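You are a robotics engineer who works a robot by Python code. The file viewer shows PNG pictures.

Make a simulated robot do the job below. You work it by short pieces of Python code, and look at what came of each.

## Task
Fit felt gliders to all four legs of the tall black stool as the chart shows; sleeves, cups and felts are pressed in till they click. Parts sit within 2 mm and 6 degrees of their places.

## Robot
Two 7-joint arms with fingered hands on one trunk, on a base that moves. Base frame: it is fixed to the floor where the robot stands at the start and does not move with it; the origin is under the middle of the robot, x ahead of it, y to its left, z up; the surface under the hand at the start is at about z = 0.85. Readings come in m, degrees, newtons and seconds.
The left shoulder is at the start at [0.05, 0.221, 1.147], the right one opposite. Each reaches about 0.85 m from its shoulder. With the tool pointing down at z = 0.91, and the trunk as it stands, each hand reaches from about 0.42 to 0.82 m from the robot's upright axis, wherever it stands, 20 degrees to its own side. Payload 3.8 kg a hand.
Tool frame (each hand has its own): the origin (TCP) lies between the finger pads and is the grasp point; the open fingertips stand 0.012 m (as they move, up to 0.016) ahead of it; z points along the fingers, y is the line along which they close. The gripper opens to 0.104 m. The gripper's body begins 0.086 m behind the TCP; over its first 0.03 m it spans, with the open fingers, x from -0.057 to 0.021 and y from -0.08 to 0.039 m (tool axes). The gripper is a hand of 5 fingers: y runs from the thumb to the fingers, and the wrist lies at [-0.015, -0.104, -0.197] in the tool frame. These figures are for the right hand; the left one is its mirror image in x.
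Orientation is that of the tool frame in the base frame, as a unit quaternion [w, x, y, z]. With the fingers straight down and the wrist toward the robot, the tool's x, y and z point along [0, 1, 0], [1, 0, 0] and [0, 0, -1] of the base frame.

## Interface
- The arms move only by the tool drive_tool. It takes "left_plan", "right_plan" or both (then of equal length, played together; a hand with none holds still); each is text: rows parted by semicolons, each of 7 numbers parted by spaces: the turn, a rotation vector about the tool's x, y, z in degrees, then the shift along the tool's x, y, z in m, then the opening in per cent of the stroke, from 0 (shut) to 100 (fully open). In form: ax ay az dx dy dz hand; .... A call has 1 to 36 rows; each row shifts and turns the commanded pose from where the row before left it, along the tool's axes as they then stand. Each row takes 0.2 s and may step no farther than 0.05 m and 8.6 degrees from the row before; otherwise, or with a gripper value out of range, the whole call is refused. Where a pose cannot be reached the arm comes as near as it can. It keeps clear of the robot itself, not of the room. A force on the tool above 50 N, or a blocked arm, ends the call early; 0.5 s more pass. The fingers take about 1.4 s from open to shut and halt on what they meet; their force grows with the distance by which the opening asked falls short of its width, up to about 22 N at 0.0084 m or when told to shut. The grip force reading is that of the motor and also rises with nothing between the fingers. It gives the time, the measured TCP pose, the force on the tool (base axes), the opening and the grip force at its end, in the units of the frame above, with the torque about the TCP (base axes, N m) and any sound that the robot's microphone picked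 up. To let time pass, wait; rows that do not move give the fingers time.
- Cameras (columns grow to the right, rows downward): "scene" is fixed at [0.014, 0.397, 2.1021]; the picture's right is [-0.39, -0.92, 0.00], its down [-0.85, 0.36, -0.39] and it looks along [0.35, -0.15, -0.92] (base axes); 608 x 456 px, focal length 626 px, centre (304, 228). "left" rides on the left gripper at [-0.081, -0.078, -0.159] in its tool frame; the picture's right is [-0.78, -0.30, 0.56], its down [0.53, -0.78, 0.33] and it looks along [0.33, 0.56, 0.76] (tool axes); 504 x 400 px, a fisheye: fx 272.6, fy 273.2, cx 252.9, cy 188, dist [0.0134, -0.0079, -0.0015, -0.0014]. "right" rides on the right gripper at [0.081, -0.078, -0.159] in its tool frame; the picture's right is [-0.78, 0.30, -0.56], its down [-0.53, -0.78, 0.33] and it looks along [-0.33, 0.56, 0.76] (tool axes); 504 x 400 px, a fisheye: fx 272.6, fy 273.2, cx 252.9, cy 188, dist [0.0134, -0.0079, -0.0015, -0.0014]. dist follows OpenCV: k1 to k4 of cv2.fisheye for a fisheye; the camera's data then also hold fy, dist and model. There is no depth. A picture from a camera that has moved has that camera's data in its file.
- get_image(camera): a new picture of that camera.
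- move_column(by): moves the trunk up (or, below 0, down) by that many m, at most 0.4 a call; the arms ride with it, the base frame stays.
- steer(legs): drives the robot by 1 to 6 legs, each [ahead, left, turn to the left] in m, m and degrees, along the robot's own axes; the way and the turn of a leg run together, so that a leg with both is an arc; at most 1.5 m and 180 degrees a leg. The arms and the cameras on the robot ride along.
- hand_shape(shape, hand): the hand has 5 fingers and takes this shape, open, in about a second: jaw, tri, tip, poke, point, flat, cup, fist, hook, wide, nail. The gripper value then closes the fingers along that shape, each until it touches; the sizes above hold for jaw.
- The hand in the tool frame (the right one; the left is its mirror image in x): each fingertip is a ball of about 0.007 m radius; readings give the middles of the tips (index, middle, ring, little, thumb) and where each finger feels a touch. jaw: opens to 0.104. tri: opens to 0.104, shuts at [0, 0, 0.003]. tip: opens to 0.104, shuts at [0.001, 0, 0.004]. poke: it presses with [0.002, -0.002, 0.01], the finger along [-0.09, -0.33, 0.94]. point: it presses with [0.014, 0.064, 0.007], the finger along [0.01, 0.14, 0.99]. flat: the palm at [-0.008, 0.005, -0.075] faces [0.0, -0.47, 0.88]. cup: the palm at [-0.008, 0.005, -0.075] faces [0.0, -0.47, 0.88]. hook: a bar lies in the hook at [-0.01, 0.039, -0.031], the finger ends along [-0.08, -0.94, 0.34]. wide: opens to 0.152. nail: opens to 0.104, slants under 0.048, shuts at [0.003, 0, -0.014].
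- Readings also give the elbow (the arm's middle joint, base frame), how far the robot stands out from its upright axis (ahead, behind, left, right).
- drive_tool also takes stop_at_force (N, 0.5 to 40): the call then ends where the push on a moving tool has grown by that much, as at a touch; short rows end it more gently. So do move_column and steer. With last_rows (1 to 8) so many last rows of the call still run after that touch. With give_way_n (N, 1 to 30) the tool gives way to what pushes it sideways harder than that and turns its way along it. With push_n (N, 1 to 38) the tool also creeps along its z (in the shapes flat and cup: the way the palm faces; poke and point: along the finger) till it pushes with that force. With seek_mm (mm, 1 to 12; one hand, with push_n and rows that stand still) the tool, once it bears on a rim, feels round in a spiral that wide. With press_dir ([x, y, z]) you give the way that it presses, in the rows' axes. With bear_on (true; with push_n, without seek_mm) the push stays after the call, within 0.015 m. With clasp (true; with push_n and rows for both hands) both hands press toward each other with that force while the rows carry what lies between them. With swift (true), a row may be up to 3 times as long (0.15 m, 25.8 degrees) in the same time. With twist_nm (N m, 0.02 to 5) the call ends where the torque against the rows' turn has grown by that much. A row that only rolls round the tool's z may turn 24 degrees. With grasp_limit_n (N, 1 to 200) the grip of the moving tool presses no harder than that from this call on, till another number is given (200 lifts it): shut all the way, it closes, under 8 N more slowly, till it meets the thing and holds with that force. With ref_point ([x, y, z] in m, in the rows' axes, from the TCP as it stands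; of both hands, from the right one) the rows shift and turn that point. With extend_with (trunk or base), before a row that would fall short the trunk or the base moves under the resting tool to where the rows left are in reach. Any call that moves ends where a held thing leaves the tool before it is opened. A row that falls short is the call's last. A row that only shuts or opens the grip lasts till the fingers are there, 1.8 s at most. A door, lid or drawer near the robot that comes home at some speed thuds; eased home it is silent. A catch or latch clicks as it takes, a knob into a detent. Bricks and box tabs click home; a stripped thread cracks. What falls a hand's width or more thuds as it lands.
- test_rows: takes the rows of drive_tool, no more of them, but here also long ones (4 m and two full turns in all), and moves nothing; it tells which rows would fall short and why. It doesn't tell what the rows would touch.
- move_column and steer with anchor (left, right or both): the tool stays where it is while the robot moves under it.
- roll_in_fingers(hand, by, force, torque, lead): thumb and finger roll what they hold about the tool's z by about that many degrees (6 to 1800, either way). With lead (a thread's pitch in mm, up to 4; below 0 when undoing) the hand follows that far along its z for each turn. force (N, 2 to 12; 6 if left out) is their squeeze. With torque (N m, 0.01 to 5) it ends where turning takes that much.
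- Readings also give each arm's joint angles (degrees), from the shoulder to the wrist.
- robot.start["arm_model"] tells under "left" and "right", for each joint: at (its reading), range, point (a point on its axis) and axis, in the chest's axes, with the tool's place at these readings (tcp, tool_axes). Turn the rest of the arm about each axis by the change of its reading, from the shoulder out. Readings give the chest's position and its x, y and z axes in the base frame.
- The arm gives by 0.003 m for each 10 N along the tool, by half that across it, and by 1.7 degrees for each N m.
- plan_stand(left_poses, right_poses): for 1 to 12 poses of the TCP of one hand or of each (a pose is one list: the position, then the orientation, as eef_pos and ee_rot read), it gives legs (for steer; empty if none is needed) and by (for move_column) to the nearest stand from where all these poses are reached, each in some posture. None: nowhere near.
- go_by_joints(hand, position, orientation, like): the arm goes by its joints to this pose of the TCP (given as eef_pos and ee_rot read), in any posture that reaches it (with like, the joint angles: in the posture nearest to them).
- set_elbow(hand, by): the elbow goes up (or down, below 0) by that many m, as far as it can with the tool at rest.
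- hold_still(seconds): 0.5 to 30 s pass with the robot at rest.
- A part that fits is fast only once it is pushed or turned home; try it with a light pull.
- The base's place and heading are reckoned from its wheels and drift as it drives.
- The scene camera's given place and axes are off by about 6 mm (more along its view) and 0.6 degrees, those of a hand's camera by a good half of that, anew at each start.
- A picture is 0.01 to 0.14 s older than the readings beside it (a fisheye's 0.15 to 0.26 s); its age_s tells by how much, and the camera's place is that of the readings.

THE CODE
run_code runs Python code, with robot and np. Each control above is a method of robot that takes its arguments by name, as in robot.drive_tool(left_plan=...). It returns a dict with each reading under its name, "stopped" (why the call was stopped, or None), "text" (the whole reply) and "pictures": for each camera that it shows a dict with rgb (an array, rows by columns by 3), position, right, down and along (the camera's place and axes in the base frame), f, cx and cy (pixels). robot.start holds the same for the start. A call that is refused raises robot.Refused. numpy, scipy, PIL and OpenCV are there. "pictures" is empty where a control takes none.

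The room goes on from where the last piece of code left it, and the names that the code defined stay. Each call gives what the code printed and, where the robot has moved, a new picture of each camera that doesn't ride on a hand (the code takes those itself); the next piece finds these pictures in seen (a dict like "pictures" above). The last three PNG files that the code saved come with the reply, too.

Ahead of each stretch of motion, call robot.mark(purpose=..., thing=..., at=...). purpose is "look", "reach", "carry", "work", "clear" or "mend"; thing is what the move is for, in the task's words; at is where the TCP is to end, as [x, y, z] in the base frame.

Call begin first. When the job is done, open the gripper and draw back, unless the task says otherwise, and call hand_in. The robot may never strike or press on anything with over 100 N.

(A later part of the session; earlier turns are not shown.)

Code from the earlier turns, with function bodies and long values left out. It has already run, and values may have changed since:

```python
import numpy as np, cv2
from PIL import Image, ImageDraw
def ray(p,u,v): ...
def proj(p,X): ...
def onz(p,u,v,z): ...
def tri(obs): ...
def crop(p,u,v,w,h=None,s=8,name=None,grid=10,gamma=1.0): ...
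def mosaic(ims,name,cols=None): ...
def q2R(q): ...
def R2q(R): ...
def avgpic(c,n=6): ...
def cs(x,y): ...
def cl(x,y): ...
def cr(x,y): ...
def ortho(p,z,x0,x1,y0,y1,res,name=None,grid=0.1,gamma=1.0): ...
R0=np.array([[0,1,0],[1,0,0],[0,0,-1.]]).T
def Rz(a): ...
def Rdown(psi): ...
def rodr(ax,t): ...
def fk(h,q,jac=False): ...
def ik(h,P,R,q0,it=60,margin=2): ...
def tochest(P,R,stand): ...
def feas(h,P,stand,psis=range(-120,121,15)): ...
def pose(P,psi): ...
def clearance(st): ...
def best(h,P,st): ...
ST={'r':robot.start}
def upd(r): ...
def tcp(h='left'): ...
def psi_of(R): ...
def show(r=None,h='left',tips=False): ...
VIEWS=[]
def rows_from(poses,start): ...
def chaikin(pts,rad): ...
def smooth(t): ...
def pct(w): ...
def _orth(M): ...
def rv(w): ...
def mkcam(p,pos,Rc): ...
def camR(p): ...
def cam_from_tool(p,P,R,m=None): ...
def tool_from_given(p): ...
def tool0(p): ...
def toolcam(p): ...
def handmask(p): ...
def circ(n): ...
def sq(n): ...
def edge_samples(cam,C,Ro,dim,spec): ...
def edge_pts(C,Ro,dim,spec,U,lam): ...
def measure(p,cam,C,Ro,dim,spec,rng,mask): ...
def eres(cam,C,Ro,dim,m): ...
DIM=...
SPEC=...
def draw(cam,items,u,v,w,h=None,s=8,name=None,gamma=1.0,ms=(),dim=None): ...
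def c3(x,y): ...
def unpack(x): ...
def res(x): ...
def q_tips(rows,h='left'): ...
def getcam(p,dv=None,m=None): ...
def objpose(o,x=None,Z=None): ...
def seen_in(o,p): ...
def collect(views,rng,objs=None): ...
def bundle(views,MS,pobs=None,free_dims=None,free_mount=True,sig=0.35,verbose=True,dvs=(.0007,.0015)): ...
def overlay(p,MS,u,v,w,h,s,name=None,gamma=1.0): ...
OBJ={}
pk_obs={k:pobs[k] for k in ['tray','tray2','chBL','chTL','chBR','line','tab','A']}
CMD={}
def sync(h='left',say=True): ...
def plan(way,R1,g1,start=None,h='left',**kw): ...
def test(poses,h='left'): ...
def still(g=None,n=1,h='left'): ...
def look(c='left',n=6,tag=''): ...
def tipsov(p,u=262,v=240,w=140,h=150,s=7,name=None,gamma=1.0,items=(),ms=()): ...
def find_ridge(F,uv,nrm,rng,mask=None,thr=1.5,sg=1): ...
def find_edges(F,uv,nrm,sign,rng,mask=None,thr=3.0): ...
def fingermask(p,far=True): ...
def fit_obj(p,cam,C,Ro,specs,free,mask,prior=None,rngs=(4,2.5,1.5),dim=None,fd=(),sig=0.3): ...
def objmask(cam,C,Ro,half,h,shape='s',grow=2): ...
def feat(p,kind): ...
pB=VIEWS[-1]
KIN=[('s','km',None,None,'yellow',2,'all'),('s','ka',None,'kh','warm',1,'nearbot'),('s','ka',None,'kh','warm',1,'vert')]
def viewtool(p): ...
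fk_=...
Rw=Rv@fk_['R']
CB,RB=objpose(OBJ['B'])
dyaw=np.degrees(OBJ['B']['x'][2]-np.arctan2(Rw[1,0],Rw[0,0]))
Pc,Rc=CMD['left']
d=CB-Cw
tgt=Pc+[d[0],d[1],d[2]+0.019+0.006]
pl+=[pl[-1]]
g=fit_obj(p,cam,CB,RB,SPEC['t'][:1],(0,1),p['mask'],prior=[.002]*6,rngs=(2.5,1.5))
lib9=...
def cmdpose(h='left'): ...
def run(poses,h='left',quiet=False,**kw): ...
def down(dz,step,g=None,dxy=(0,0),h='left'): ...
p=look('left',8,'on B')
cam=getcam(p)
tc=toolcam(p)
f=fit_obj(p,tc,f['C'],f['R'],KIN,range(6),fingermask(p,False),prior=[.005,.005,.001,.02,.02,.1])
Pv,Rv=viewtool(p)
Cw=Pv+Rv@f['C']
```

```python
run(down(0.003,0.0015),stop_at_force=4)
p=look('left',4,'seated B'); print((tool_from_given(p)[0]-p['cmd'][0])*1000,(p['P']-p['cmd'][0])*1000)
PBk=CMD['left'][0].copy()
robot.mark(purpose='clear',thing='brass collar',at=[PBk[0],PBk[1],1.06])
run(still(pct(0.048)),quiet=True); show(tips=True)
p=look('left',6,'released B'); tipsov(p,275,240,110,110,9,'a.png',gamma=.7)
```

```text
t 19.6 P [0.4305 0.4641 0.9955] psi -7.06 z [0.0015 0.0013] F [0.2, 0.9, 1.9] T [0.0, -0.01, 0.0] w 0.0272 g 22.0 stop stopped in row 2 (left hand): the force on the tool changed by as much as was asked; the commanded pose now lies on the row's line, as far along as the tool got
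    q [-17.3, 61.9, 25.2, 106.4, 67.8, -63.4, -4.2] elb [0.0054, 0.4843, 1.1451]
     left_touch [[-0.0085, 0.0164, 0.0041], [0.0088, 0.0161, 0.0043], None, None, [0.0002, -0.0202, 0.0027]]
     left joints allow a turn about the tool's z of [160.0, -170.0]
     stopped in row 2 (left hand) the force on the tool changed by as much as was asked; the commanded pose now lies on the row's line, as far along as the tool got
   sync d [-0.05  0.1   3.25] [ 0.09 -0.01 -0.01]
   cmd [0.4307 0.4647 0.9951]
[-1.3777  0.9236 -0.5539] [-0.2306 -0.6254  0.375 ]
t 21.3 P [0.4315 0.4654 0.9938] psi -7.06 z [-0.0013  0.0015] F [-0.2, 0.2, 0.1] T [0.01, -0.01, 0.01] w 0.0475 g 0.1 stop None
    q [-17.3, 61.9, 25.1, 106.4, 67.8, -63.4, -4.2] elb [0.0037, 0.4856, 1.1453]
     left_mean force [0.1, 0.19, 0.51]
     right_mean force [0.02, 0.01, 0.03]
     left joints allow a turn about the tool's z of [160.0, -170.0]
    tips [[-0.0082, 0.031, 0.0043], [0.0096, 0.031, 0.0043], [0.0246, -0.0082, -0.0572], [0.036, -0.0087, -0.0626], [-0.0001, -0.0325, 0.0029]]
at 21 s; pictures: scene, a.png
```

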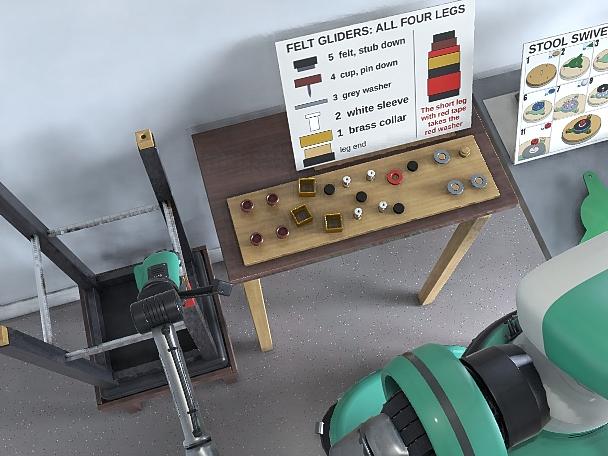

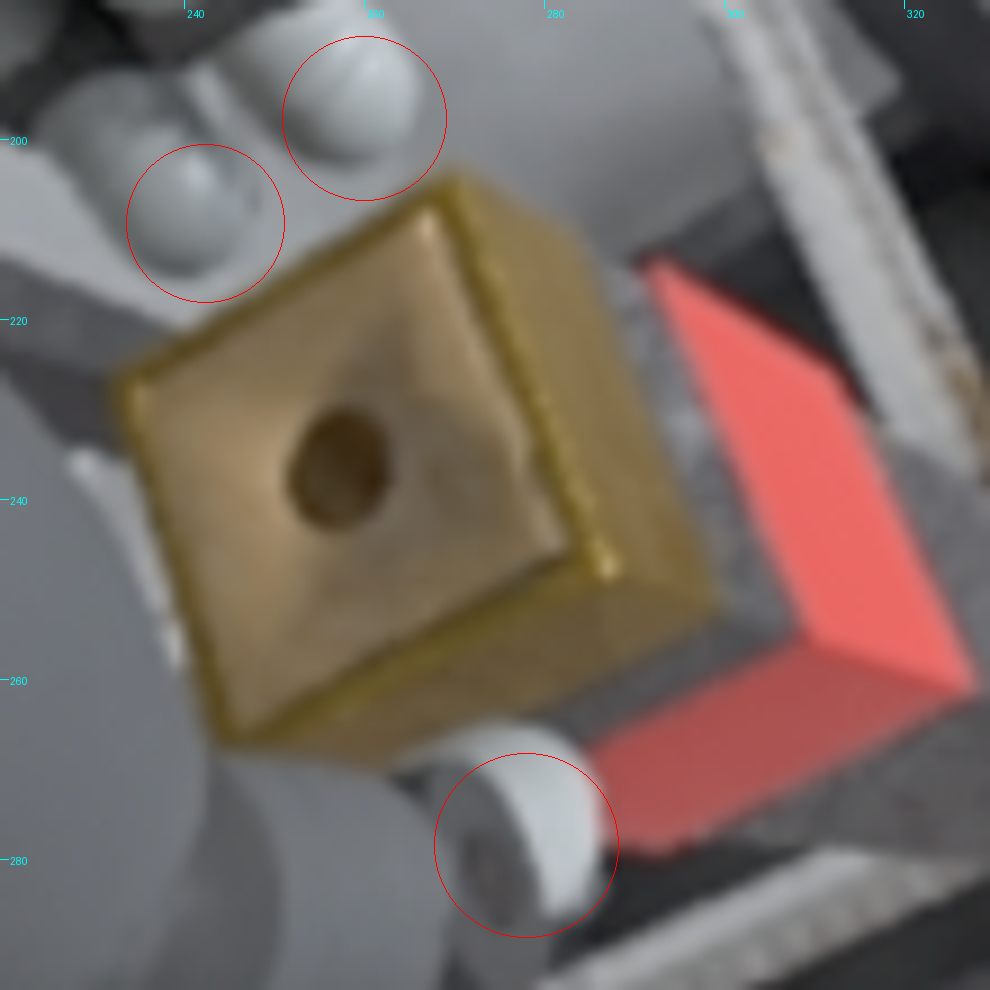

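```python
OBJ['B']['to']=11
robot.mark(purpose='reach',thing='white sleeve',at=[0.547,-0.002,0.889])
P_=CMD['left'][0]
pl=plan([[P_[0],P_[1],1.07],[0.535,0.05,1.03],[0.546,-0.002,0.925]],Rdown(-45),pct(0.032),rad=[0.05,0.10],turn=(0.12,0.9),grip=(0.15,0.5)); pl+=[pl[-1]]
t=test(pl); print(len(pl),t)
if t.startswith('every'):
    run(pl); print(ST['r']['left_fingertips'])
    p=look('left',8,'over sl2'); print((tool_from_given(p)[0]-p['cmd'][0])*1000,(p['P']-p['cmd'][0])*1000)
    V={p['id']:p for p in VIEWS}
    vs=[V[i] for i in (0,1,2,3,4,6,9)]+[p]
    for rng in (5,3,1.5):
        MS=collect(vs,rng); bundle(vs,MS,pk_obs,verbose=rng<2)
    for q in vs[1:]: print(q['id'],q['dv'][:3]*1000,np.degrees(q['dv'][3:]), ((viewtool(q)[0]-q['cmd'][0])*1000 if 'cmd' in q else ''))
    print(OBJ['sl2'])
    overlay(p,MS,300,230,330,260,5,'a.png'); tipsov(p,270,240,110,110,9,'b.png')
```

```text
17 every row is in reach
t 25.0 P [ 0.5477 -0.0024  0.9259] psi -44.97 z [0.0011 0.0026] F [0.3, 0.9, -0.4] T [0.01, -0.01, 0.01] w 0.0309 g 0.0 stop None
    q [46.3, 18.1, -49.8, 81.6, 44.7, -63.5, -2.1] elb [0.2318, 0.2898, 1.0855]
     left joints allow a turn about the tool's z of [70.0, -130.0]
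[[-0.0095, 0.0228, 0.0043], [0.0092, 0.0248, 0.0041], [0.0254, -0.0071, -0.0548], [0.036, -0.0087, -0.0626], [0.0002, -0.024, 0.0034]]
[-0.0787  0.9235 -0.4415] [ 1.7 -0.4  0.9]
left [ 4.62 -0.97 -1.99] [-0.162 -0.211 -0.103] sd [1.07 1.09 2.02] [0.087 0.067 0.099]
right [-2.05 -0.32  2.72] [0.055 0.211 0.131] sd [1.29 1.38 2.03] [0.141 0.104 0.114]
scene [-0.3  -2.45  4.13] [-0.228 -0.108 -0.232] sd [2.86 3.1  2.81] [0.125 0.132 0.102]
median px 0.154 5380
{'k': np.float64(0.8846), 'f': np.float64(0.8756), 'w': np.float64(0.8778), 'r': np.float64(0.8709), 's': np.float64(0.888), 'c': np.float64(0.8904), 'tB': np.float64(1.0009), 't': np.float64(1.0019)}
{'ka': np.float64(18.18), 'kb': 15.0, 'kh': np.float64(19.03), 'fr': np.float64(11.88), 'fh': np.float64(6.37), 'wr': np.float64(17.46), 'wi': 8.8, 'wh': np.float64(0.13), 'rh': np.float64(4.85), 'sr': np.float64(8.23), 'sh': np.float64(3.0), 'si': np.float64(2.1), 'cr': np.float64(14.23), 'ch': np.float64(8.0), 'ci': np.float64(9.64), 'ta': np.float64(15.08), 'th': np.float64(20.0), 'tr': np.float64(4.66), 'km': np.float64(16.82), 'ki': 15.7, 'z0': 0.0}
1 [-0.1944  0.1529 -0.1869] [-0.0351 -0.0092  0.0039] 
2 [-0.1382 -0.5566 -0.6406] [-0.0165  0.0035 -0.007 ] 
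3 [ 0.2962 -0.1653 -0.0271] [-0.0109 -0.0133  0.0738] 
4 [0.1206 0.4461 0.4914] [ 0.0313 -0.0037  0.0014] 
6 [-0.1289  0.0957 -0.1015] [0.0472 0.0483 0.0785] [ 1.3672 -0.1056 -1.0699]
9 [-0.1637  0.0625 -0.5654] [ 0.006  -0.0049 -0.0447] [-0.5833  0.5628 -3.2087]
15 [ 0.2115 -0.0108  0.9879] [-0.0461 -0.0054 -0.1109] [1.0221 0.2509 1.2172]
{'k': 's', 'z': 's', 'x': array([ 0.5471, -0.001 , -0.0031])}
at 25 s; pictures: scene, a.png, b.png
```

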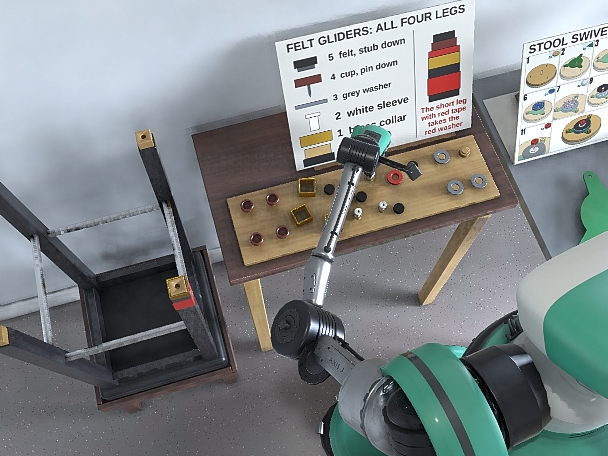

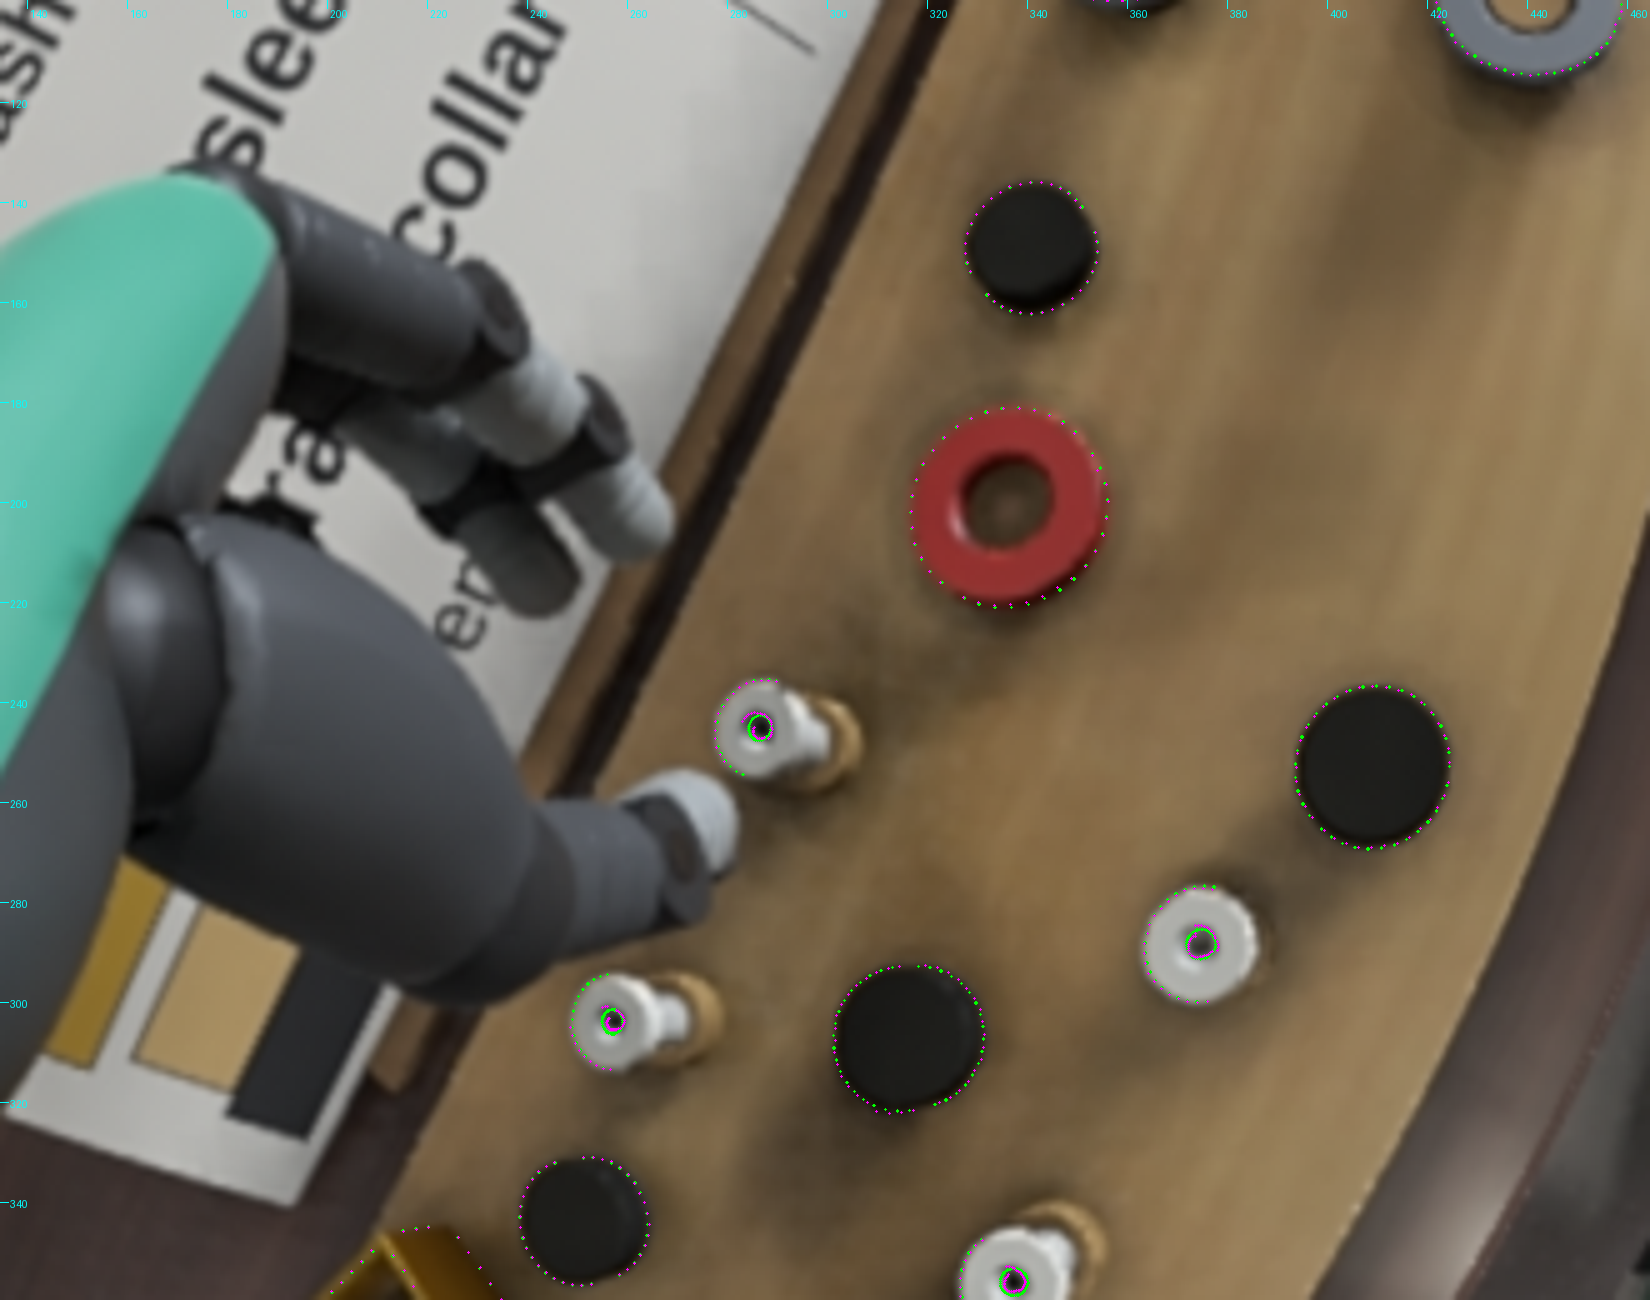

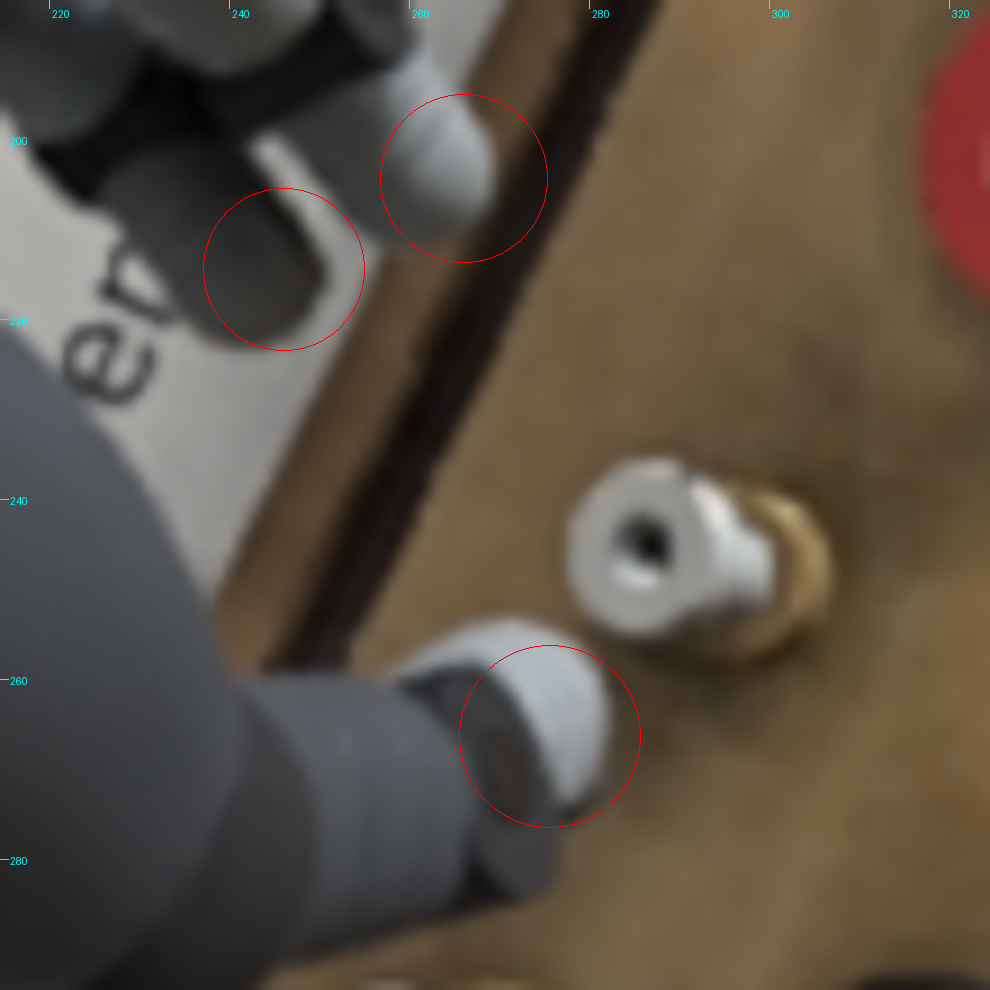

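```python
tc=toolcam(V[10])
print('dots pred',proj(tc,np.array([[-.0092,.0133,.0037],[.009,.0133,.0039]])),'seen (264.4,214.2) (244.7,226.0)')
for uv in [(264.4,214.2),(244.7,226.0)]:
    o,d=ray(tc,*uv); print('on y=.0133',(o+d*(.0133-o[1])/d[1])*1000,'on y=.015',(o+d*(.015-o[1])/d[1])*1000)
ims=[]
for i in (1,3,7,14,15):
    p=V[i]; ims.append(tipsov(p,252,190 if i<4 else 205,56,56,10,gamma=.7))
p=V[2]; ims.append(tipsov(p,272,172,56,56,10,gamma=.7))
mosaic(ims,'a.png',3)
print([V[i]['tips'][:2].tolist() for i in (1,3,7,14,15)])
```

```text
dots pred [[269.4225 214.7823]
 [250.3303 226.8042]] seen (264.4,214.2) (244.7,226.0)
on y=.0133 [-7.6193 13.3    -0.9593] on y=.015 [-6.3525 15.      1.989 ]
on y=.0133 [10.3828 13.3    -1.6429] on y=.015 [11.9812 15.      1.2928]
[[[-0.0059, 0.0576, 0.0035], [0.0104, 0.0586, 0.0043]], [[-0.0088, 0.0582, 0.003], [0.009, 0.0594, 0.0039]], [[-0.0092, 0.0336, 0.004], [0.0089, 0.0343, 0.0035]], [[-0.0082, 0.031, 0.0043], [0.0096, 0.031, 0.0043]], [[-0.0095, 0.0228, 0.0043], [0.0092, 0.0248, 0.0041]]]
at 25 s; pictures: a.png
```

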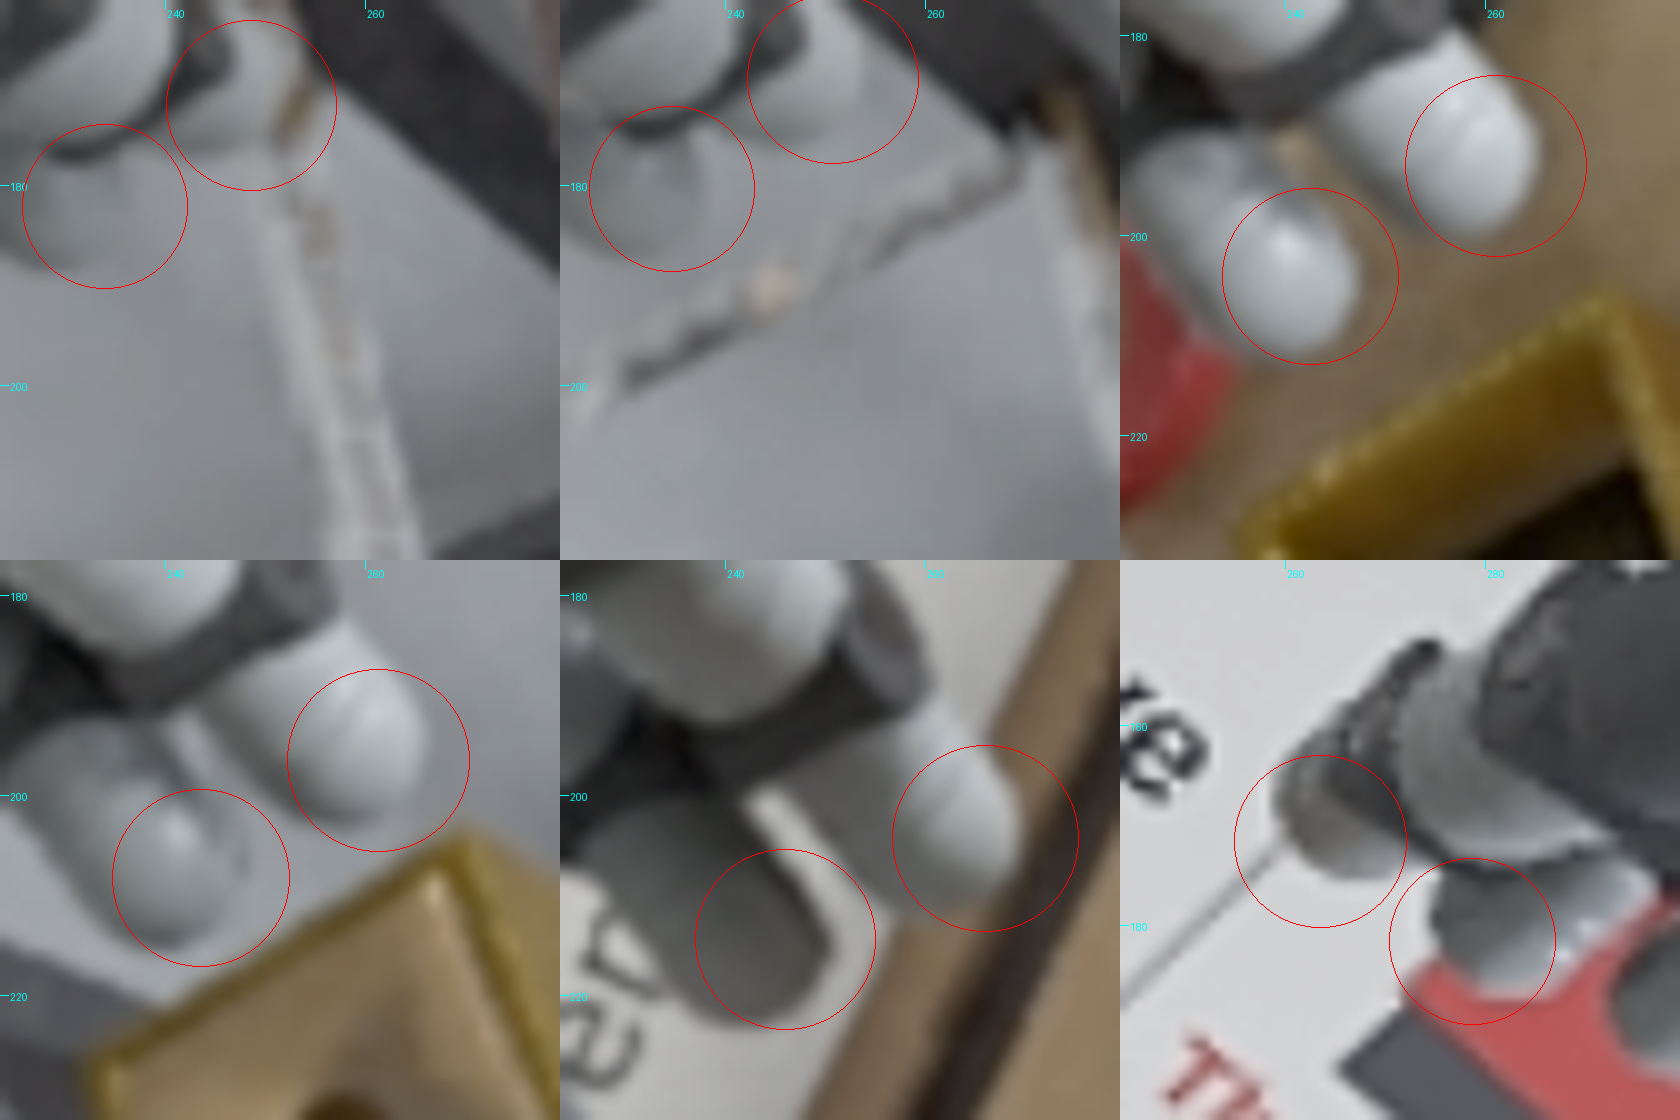

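```python
src=open('lib6.py').read().replace("if key[0]=='m': s=","if key==('m','left'): s=MP[1]; c=MP[0]\n        elif key[0]=='m': s=")
open('lib6.py','w').write(src); exec(src)
MP=[np.array([.0025,-.0022,.0005,0,0,0]),np.array([.0008,.0006,.001,.006,.006,.006])]
for rng in (2,1.5):
    MS=collect(vs,rng); bundle(vs,MS,pk_obs,verbose=rng<2)
p=V[15]; Pv,Rv=viewtool(p); C,_=objpose(OBJ['sl2']); print(C,Pv,p['cmd'][0])
def off(p): return viewtool(p)[0]-p['cmd'][0]
for q in vs[1:]:
    if 'cmd' in q: print(q['id'],off(q)*1000)
tgt=np.array([C[0],C[1],0.8872])-off(p)*[1,1,0.5]; print(tgt)
pl=plan([tgt],Rdown(-45),pct(0.032),v=0.016); pl+=[pl[-1]]
run(pl)
p=look('left',6,'at sl2'); tc=toolcam(p)
f=fit_obj(p,tc,np.array([0,0,0.002]),R0.T,SPEC['s'],(0,1),fingermask(p),rngs=(4,2,1.5)); print(f['C']*1000,f['med'],f['n'])
tipsov(p,262,238,80,80,12,'a.png',items=[(f['C'],f['R'],SPEC['s'])])
```

```text
left [ 3.4  -1.98  0.01] [-0.171 -0.183 -0.109] sd [0.66 0.53 0.94] [0.085 0.066 0.097]
right [-2.71 -1.31  4.66] [0.073 0.213 0.13 ] sd [1.06 1.15 1.15] [0.141 0.104 0.113]
scene [-0.93 -3.54  1.68] [-0.222 -0.096 -0.232] sd [2.71 3.02 2.29] [0.125 0.132 0.099]
median px 0.154 5374
{'k': np.float64(0.8828), 'f': np.float64(0.8738), 'w': np.float64(0.8758), 'r': np.float64(0.8692), 's': np.float64(0.8862), 'c': np.float64(0.8887), 'tB': np.float64(0.9991), 't': np.float64(1.0002)}
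{'ka': np.float64(18.17), 'kb': 15.0, 'kh': np.float64(19.0), 'fr': np.float64(11.87), 'fh': np.float64(6.37), 'wr': np.float64(17.53), 'wi': 8.8, 'wh': np.float64(0.06), 'rh': np.float64(5.21), 'sr': np.float64(8.23), 'sh': np.float64(3.0), 'si': np.float64(2.1), 'cr': np.float64(14.23), 'ch': np.float64(8.0), 'ci': np.float64(9.62), 'ta': np.float64(15.08), 'th': np.float64(19.99), 'tr': np.float64(4.66), 'km': np.float64(16.82), 'ki': 15.7, 'z0': 0.0}
[ 0.5458 -0.0017  0.8862] [ 0.5473 -0.0023  0.9263] [ 0.546 -0.002  0.925]
6 [ 1.3144  0.246  -1.0508]
9 [-0.5734  0.5262 -3.1579]
15 [ 1.3412 -0.3305  1.2544]
[ 0.5445 -0.0014  0.8866]
t 26.1 P [ 0.5451 -0.002   0.8861] psi -45.08 z [0.0055 0.0023] F [-0.2, 0.5, 0.9] T [0.03, 0.01, -0.01] w 0.0309 g 0.1 stop None
    q [43.5, 17.5, -50.8, 78.4, 43.4, -58.5, -3.8] elb [0.2245, 0.2868, 1.0726]
     left joints allow a turn about the tool's z of [60.0, -120.0]
[1.6666 0.8278 2.    ] 0.3503408472444074 54
at 26 s; pictures: scene, a.png
```

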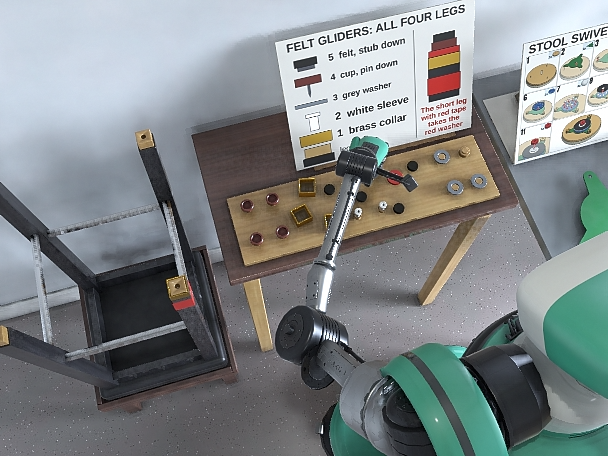

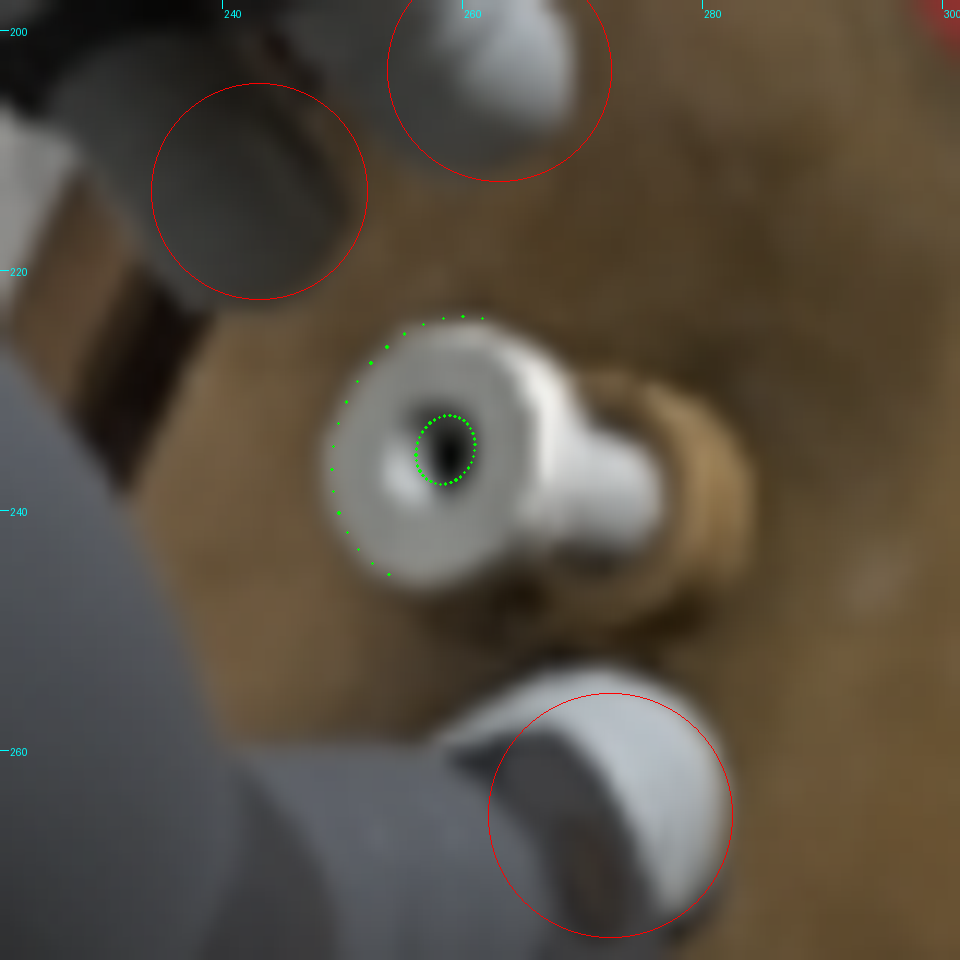

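```python
run(still(0),grasp_limit_n=12); print(ST['r']['left_fingertips'])
p=look('left',6,'grip sl2'); tipsov(p,262,238,80,80,12,'a.png',gamma=.8)
```

```text
t 27.8 P [ 0.5454 -0.0021  0.8858] psi -44.97 z [0.0018 0.0008] F [-1.4, 1.5, 0.4] T [0.02, 0.05, -0.01] w 0.0073 g 8.6 stop None
    q [43.4, 17.6, -50.8, 78.5, 43.4, -58.6, -3.8] elb [0.2194, 0.2876, 1.0752]
     left_mean force [-0.2, 0.13, -0.08]
     left_touch [[-0.0056, 0.0036, 0.001], [0.0061, 0.0074, 0.0001], None, None, [0.0012, -0.006, 0.0017]]
     right_mean force [0.11, 0.1, 0.1]
     left joints allow a turn about the tool's z of [60.0, -120.0]
[[-0.0086, 0.0071, 0.0031], [0.0081, 0.0089, 0.0043], [0.0247, -0.0068, -0.0598], [0.0359, -0.0068, -0.0654], [-0.0001, -0.0132, 0.0031]]
at 28 s; pictures: scene, a.png
```

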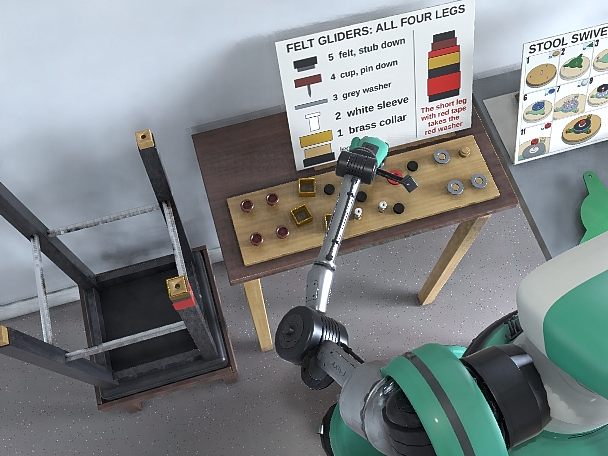

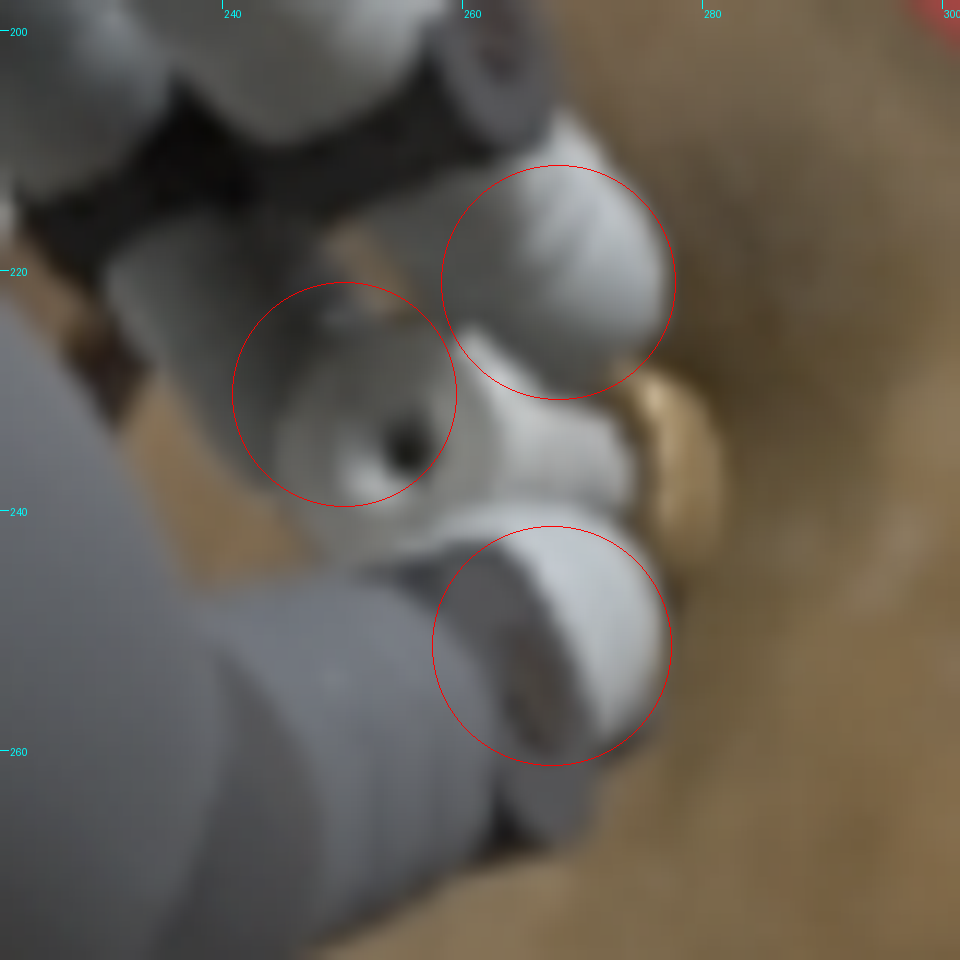

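```python
OBJ['sl2']['to']=16
robot.mark(purpose='carry',thing='white sleeve',at=[0.4287,0.465,1.008])
P_=CMD['left'][0]
pl=down(-0.012,0.006); 
pl+=plan([[P_[0],P_[1],0.99],[0.44,0.38,1.075],[0.4287,0.465,1.075],[0.4287,0.465,1.032]],Rdown(-45),0,start=pl[-1][:2],rad=[0.07,0.05,0.03]); pl+=[pl[-1]]
t=test(pl); print(len(pl),t)
if t.startswith('every'):
    run(pl); print(ST['r']['left_fingertips'])
    p=look('left',8,'sl over B'); print((tool_from_given(p)[0]-p['cmd'][0])*1000,(p['P']-p['cmd'][0])*1000)
    cam=getcam(p)
    draw(cam,[(np.array([.4287,.465,.9965]),Rz(-7),SPEC['t'][1:]+SPEC['k'])],278,240,90,90,12,'a.png',gamma=.8)
```

```text
20 every row is in reach
t 32.1 P [0.4303 0.4666 1.0313] psi -45.08 z [-0.0018 -0.0008] F [-0.7, -0.4, 0.8] T [-0.01, 0.0, 0.0] w 0.0019 g 11.9 stop None
    q [-2.4, 73.8, 12.2, 90.0, 101.9, -72.9, -51.0] elb [0.0438, 0.5003, 1.1932]
     left_touch [[-0.0029, 0.0042, 0.0], [0.0052, 0.0035, 0.0022], None, None, [0.0016, -0.0039, 0.0008]]
     left joints allow a turn about the tool's z of [130.0, -230.0]
[[-0.0083, 0.0032, 0.0029], [0.0104, 0.0071, 0.0031], [0.0246, -0.0044, -0.0658], [0.0379, -0.006, -0.0704], [-0.0002, -0.0081, 0.0019]]
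[-0.2099  1.9643 -1.1996] [ 1.6  1.6 -0.7]
at 32 s; pictures: scene, a.png
```

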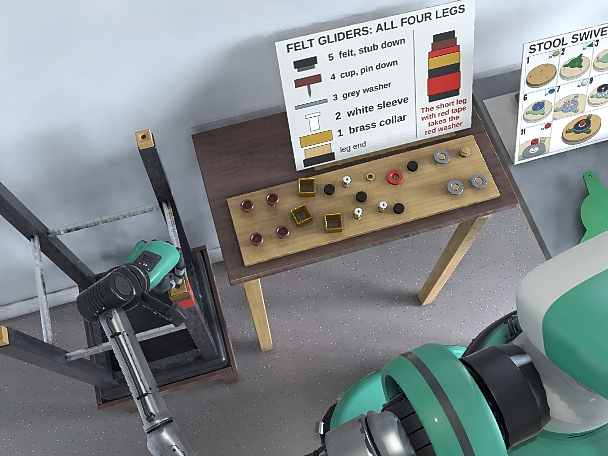

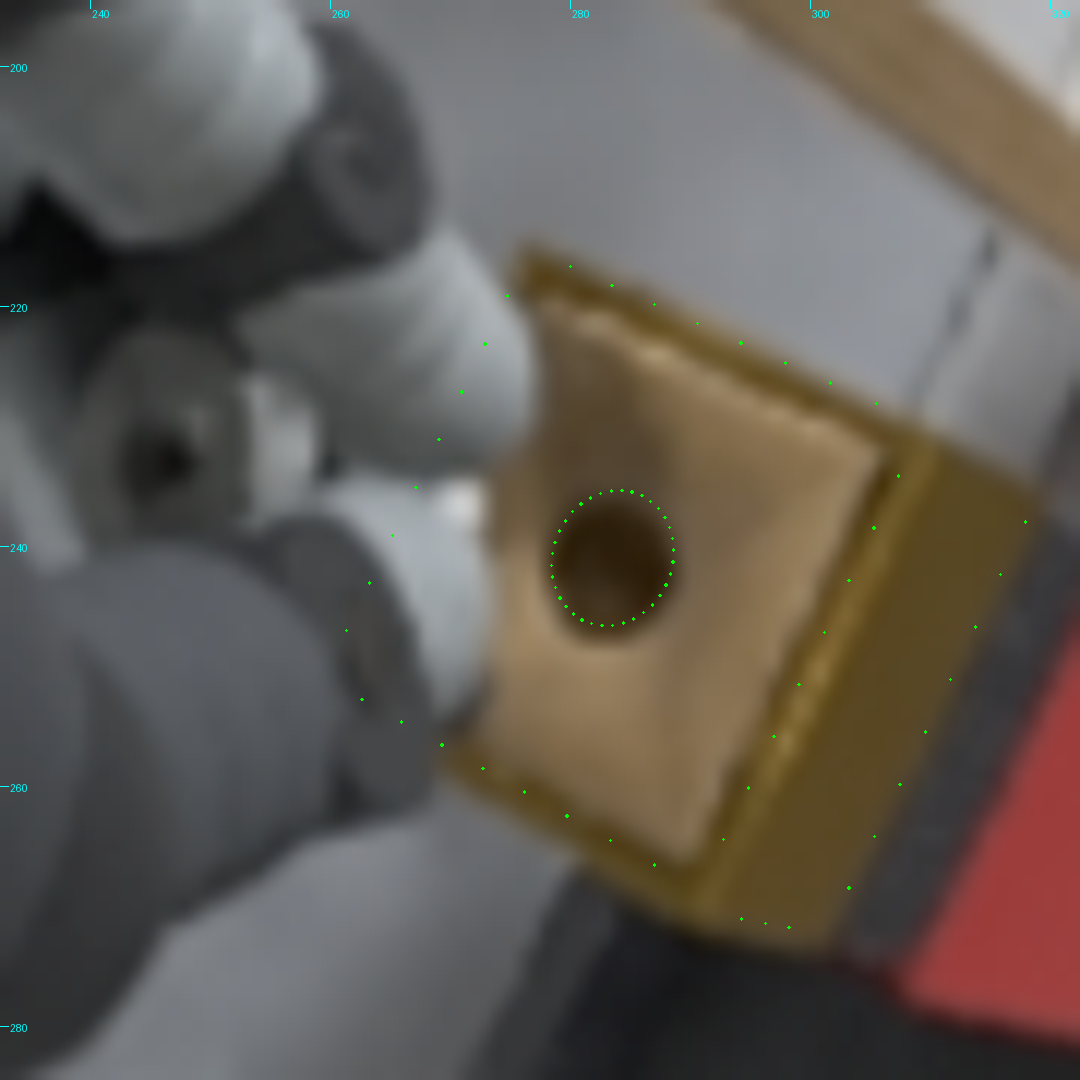

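```python
def cyl(tc,C,ax,r,z0,z1,im,col=(0,255,0)):
    u0,v0,s=im.info['o']; d=ImageDraw.Draw(im); ax=np.array(ax,float); ax/=np.linalg.norm(ax)
    e1=np.cross(ax,[0,1,0.01]); e1/=np.linalg.norm(e1); e2=np.cross(ax,e1); a=np.linspace(0,2*np.pi,40)
    for z in (z0,z1):
        for q in (proj(tc,C+ax*z+r*(np.outer(np.cos(a),e1)+np.outer(np.sin(a),e2)))-[u0-.5,v0-.5])*s: d.ellipse([q[0]-1,q[1]-1,q[0]+1,q[1]+1],fill=col)
def stretch(p,lo,hi):
    q=dict(p); q['rgb']=np.clip((p['rgb'].astype(float)-lo)/(hi-lo)*255,0,255).astype(np.uint8); return q
V={p['id']:p for p in VIEWS}
p=look('left',24,'sl over B'); VIEWS.pop()
tc=toolcam(p)
a=crop(stretch(p,20,130),258,235,50,36,s=18,grid=5); b=crop(stretch(p,60,230),258,235,50,36,s=18,grid=5)
c=crop(V[16],265,237,50,36,s=18,grid=5); 
cyl(tc,np.array([.0013,.0004,0]),[0,0,1],.0082,0,.004,c); cyl(tc,np.array([.0013,.0004,0]),[0,0,1],.0045,.018,.023,c,(255,0,0))
e=crop(V[6],195,313,40,28,s=18,grid=5); cm=getcam(V[6]); Cs=objpose(OBJ['sl3'])[0]
cyl(cm,Cs,[0,0,-1],.0082,0,.004,e); cyl(cm,Cs,[0,0,-1],.0045,.018,.023,e,(255,0,0))
mosaic([a,b,c,e],'a.png',2)
```

```text
at 32 s; pictures: a.png
```

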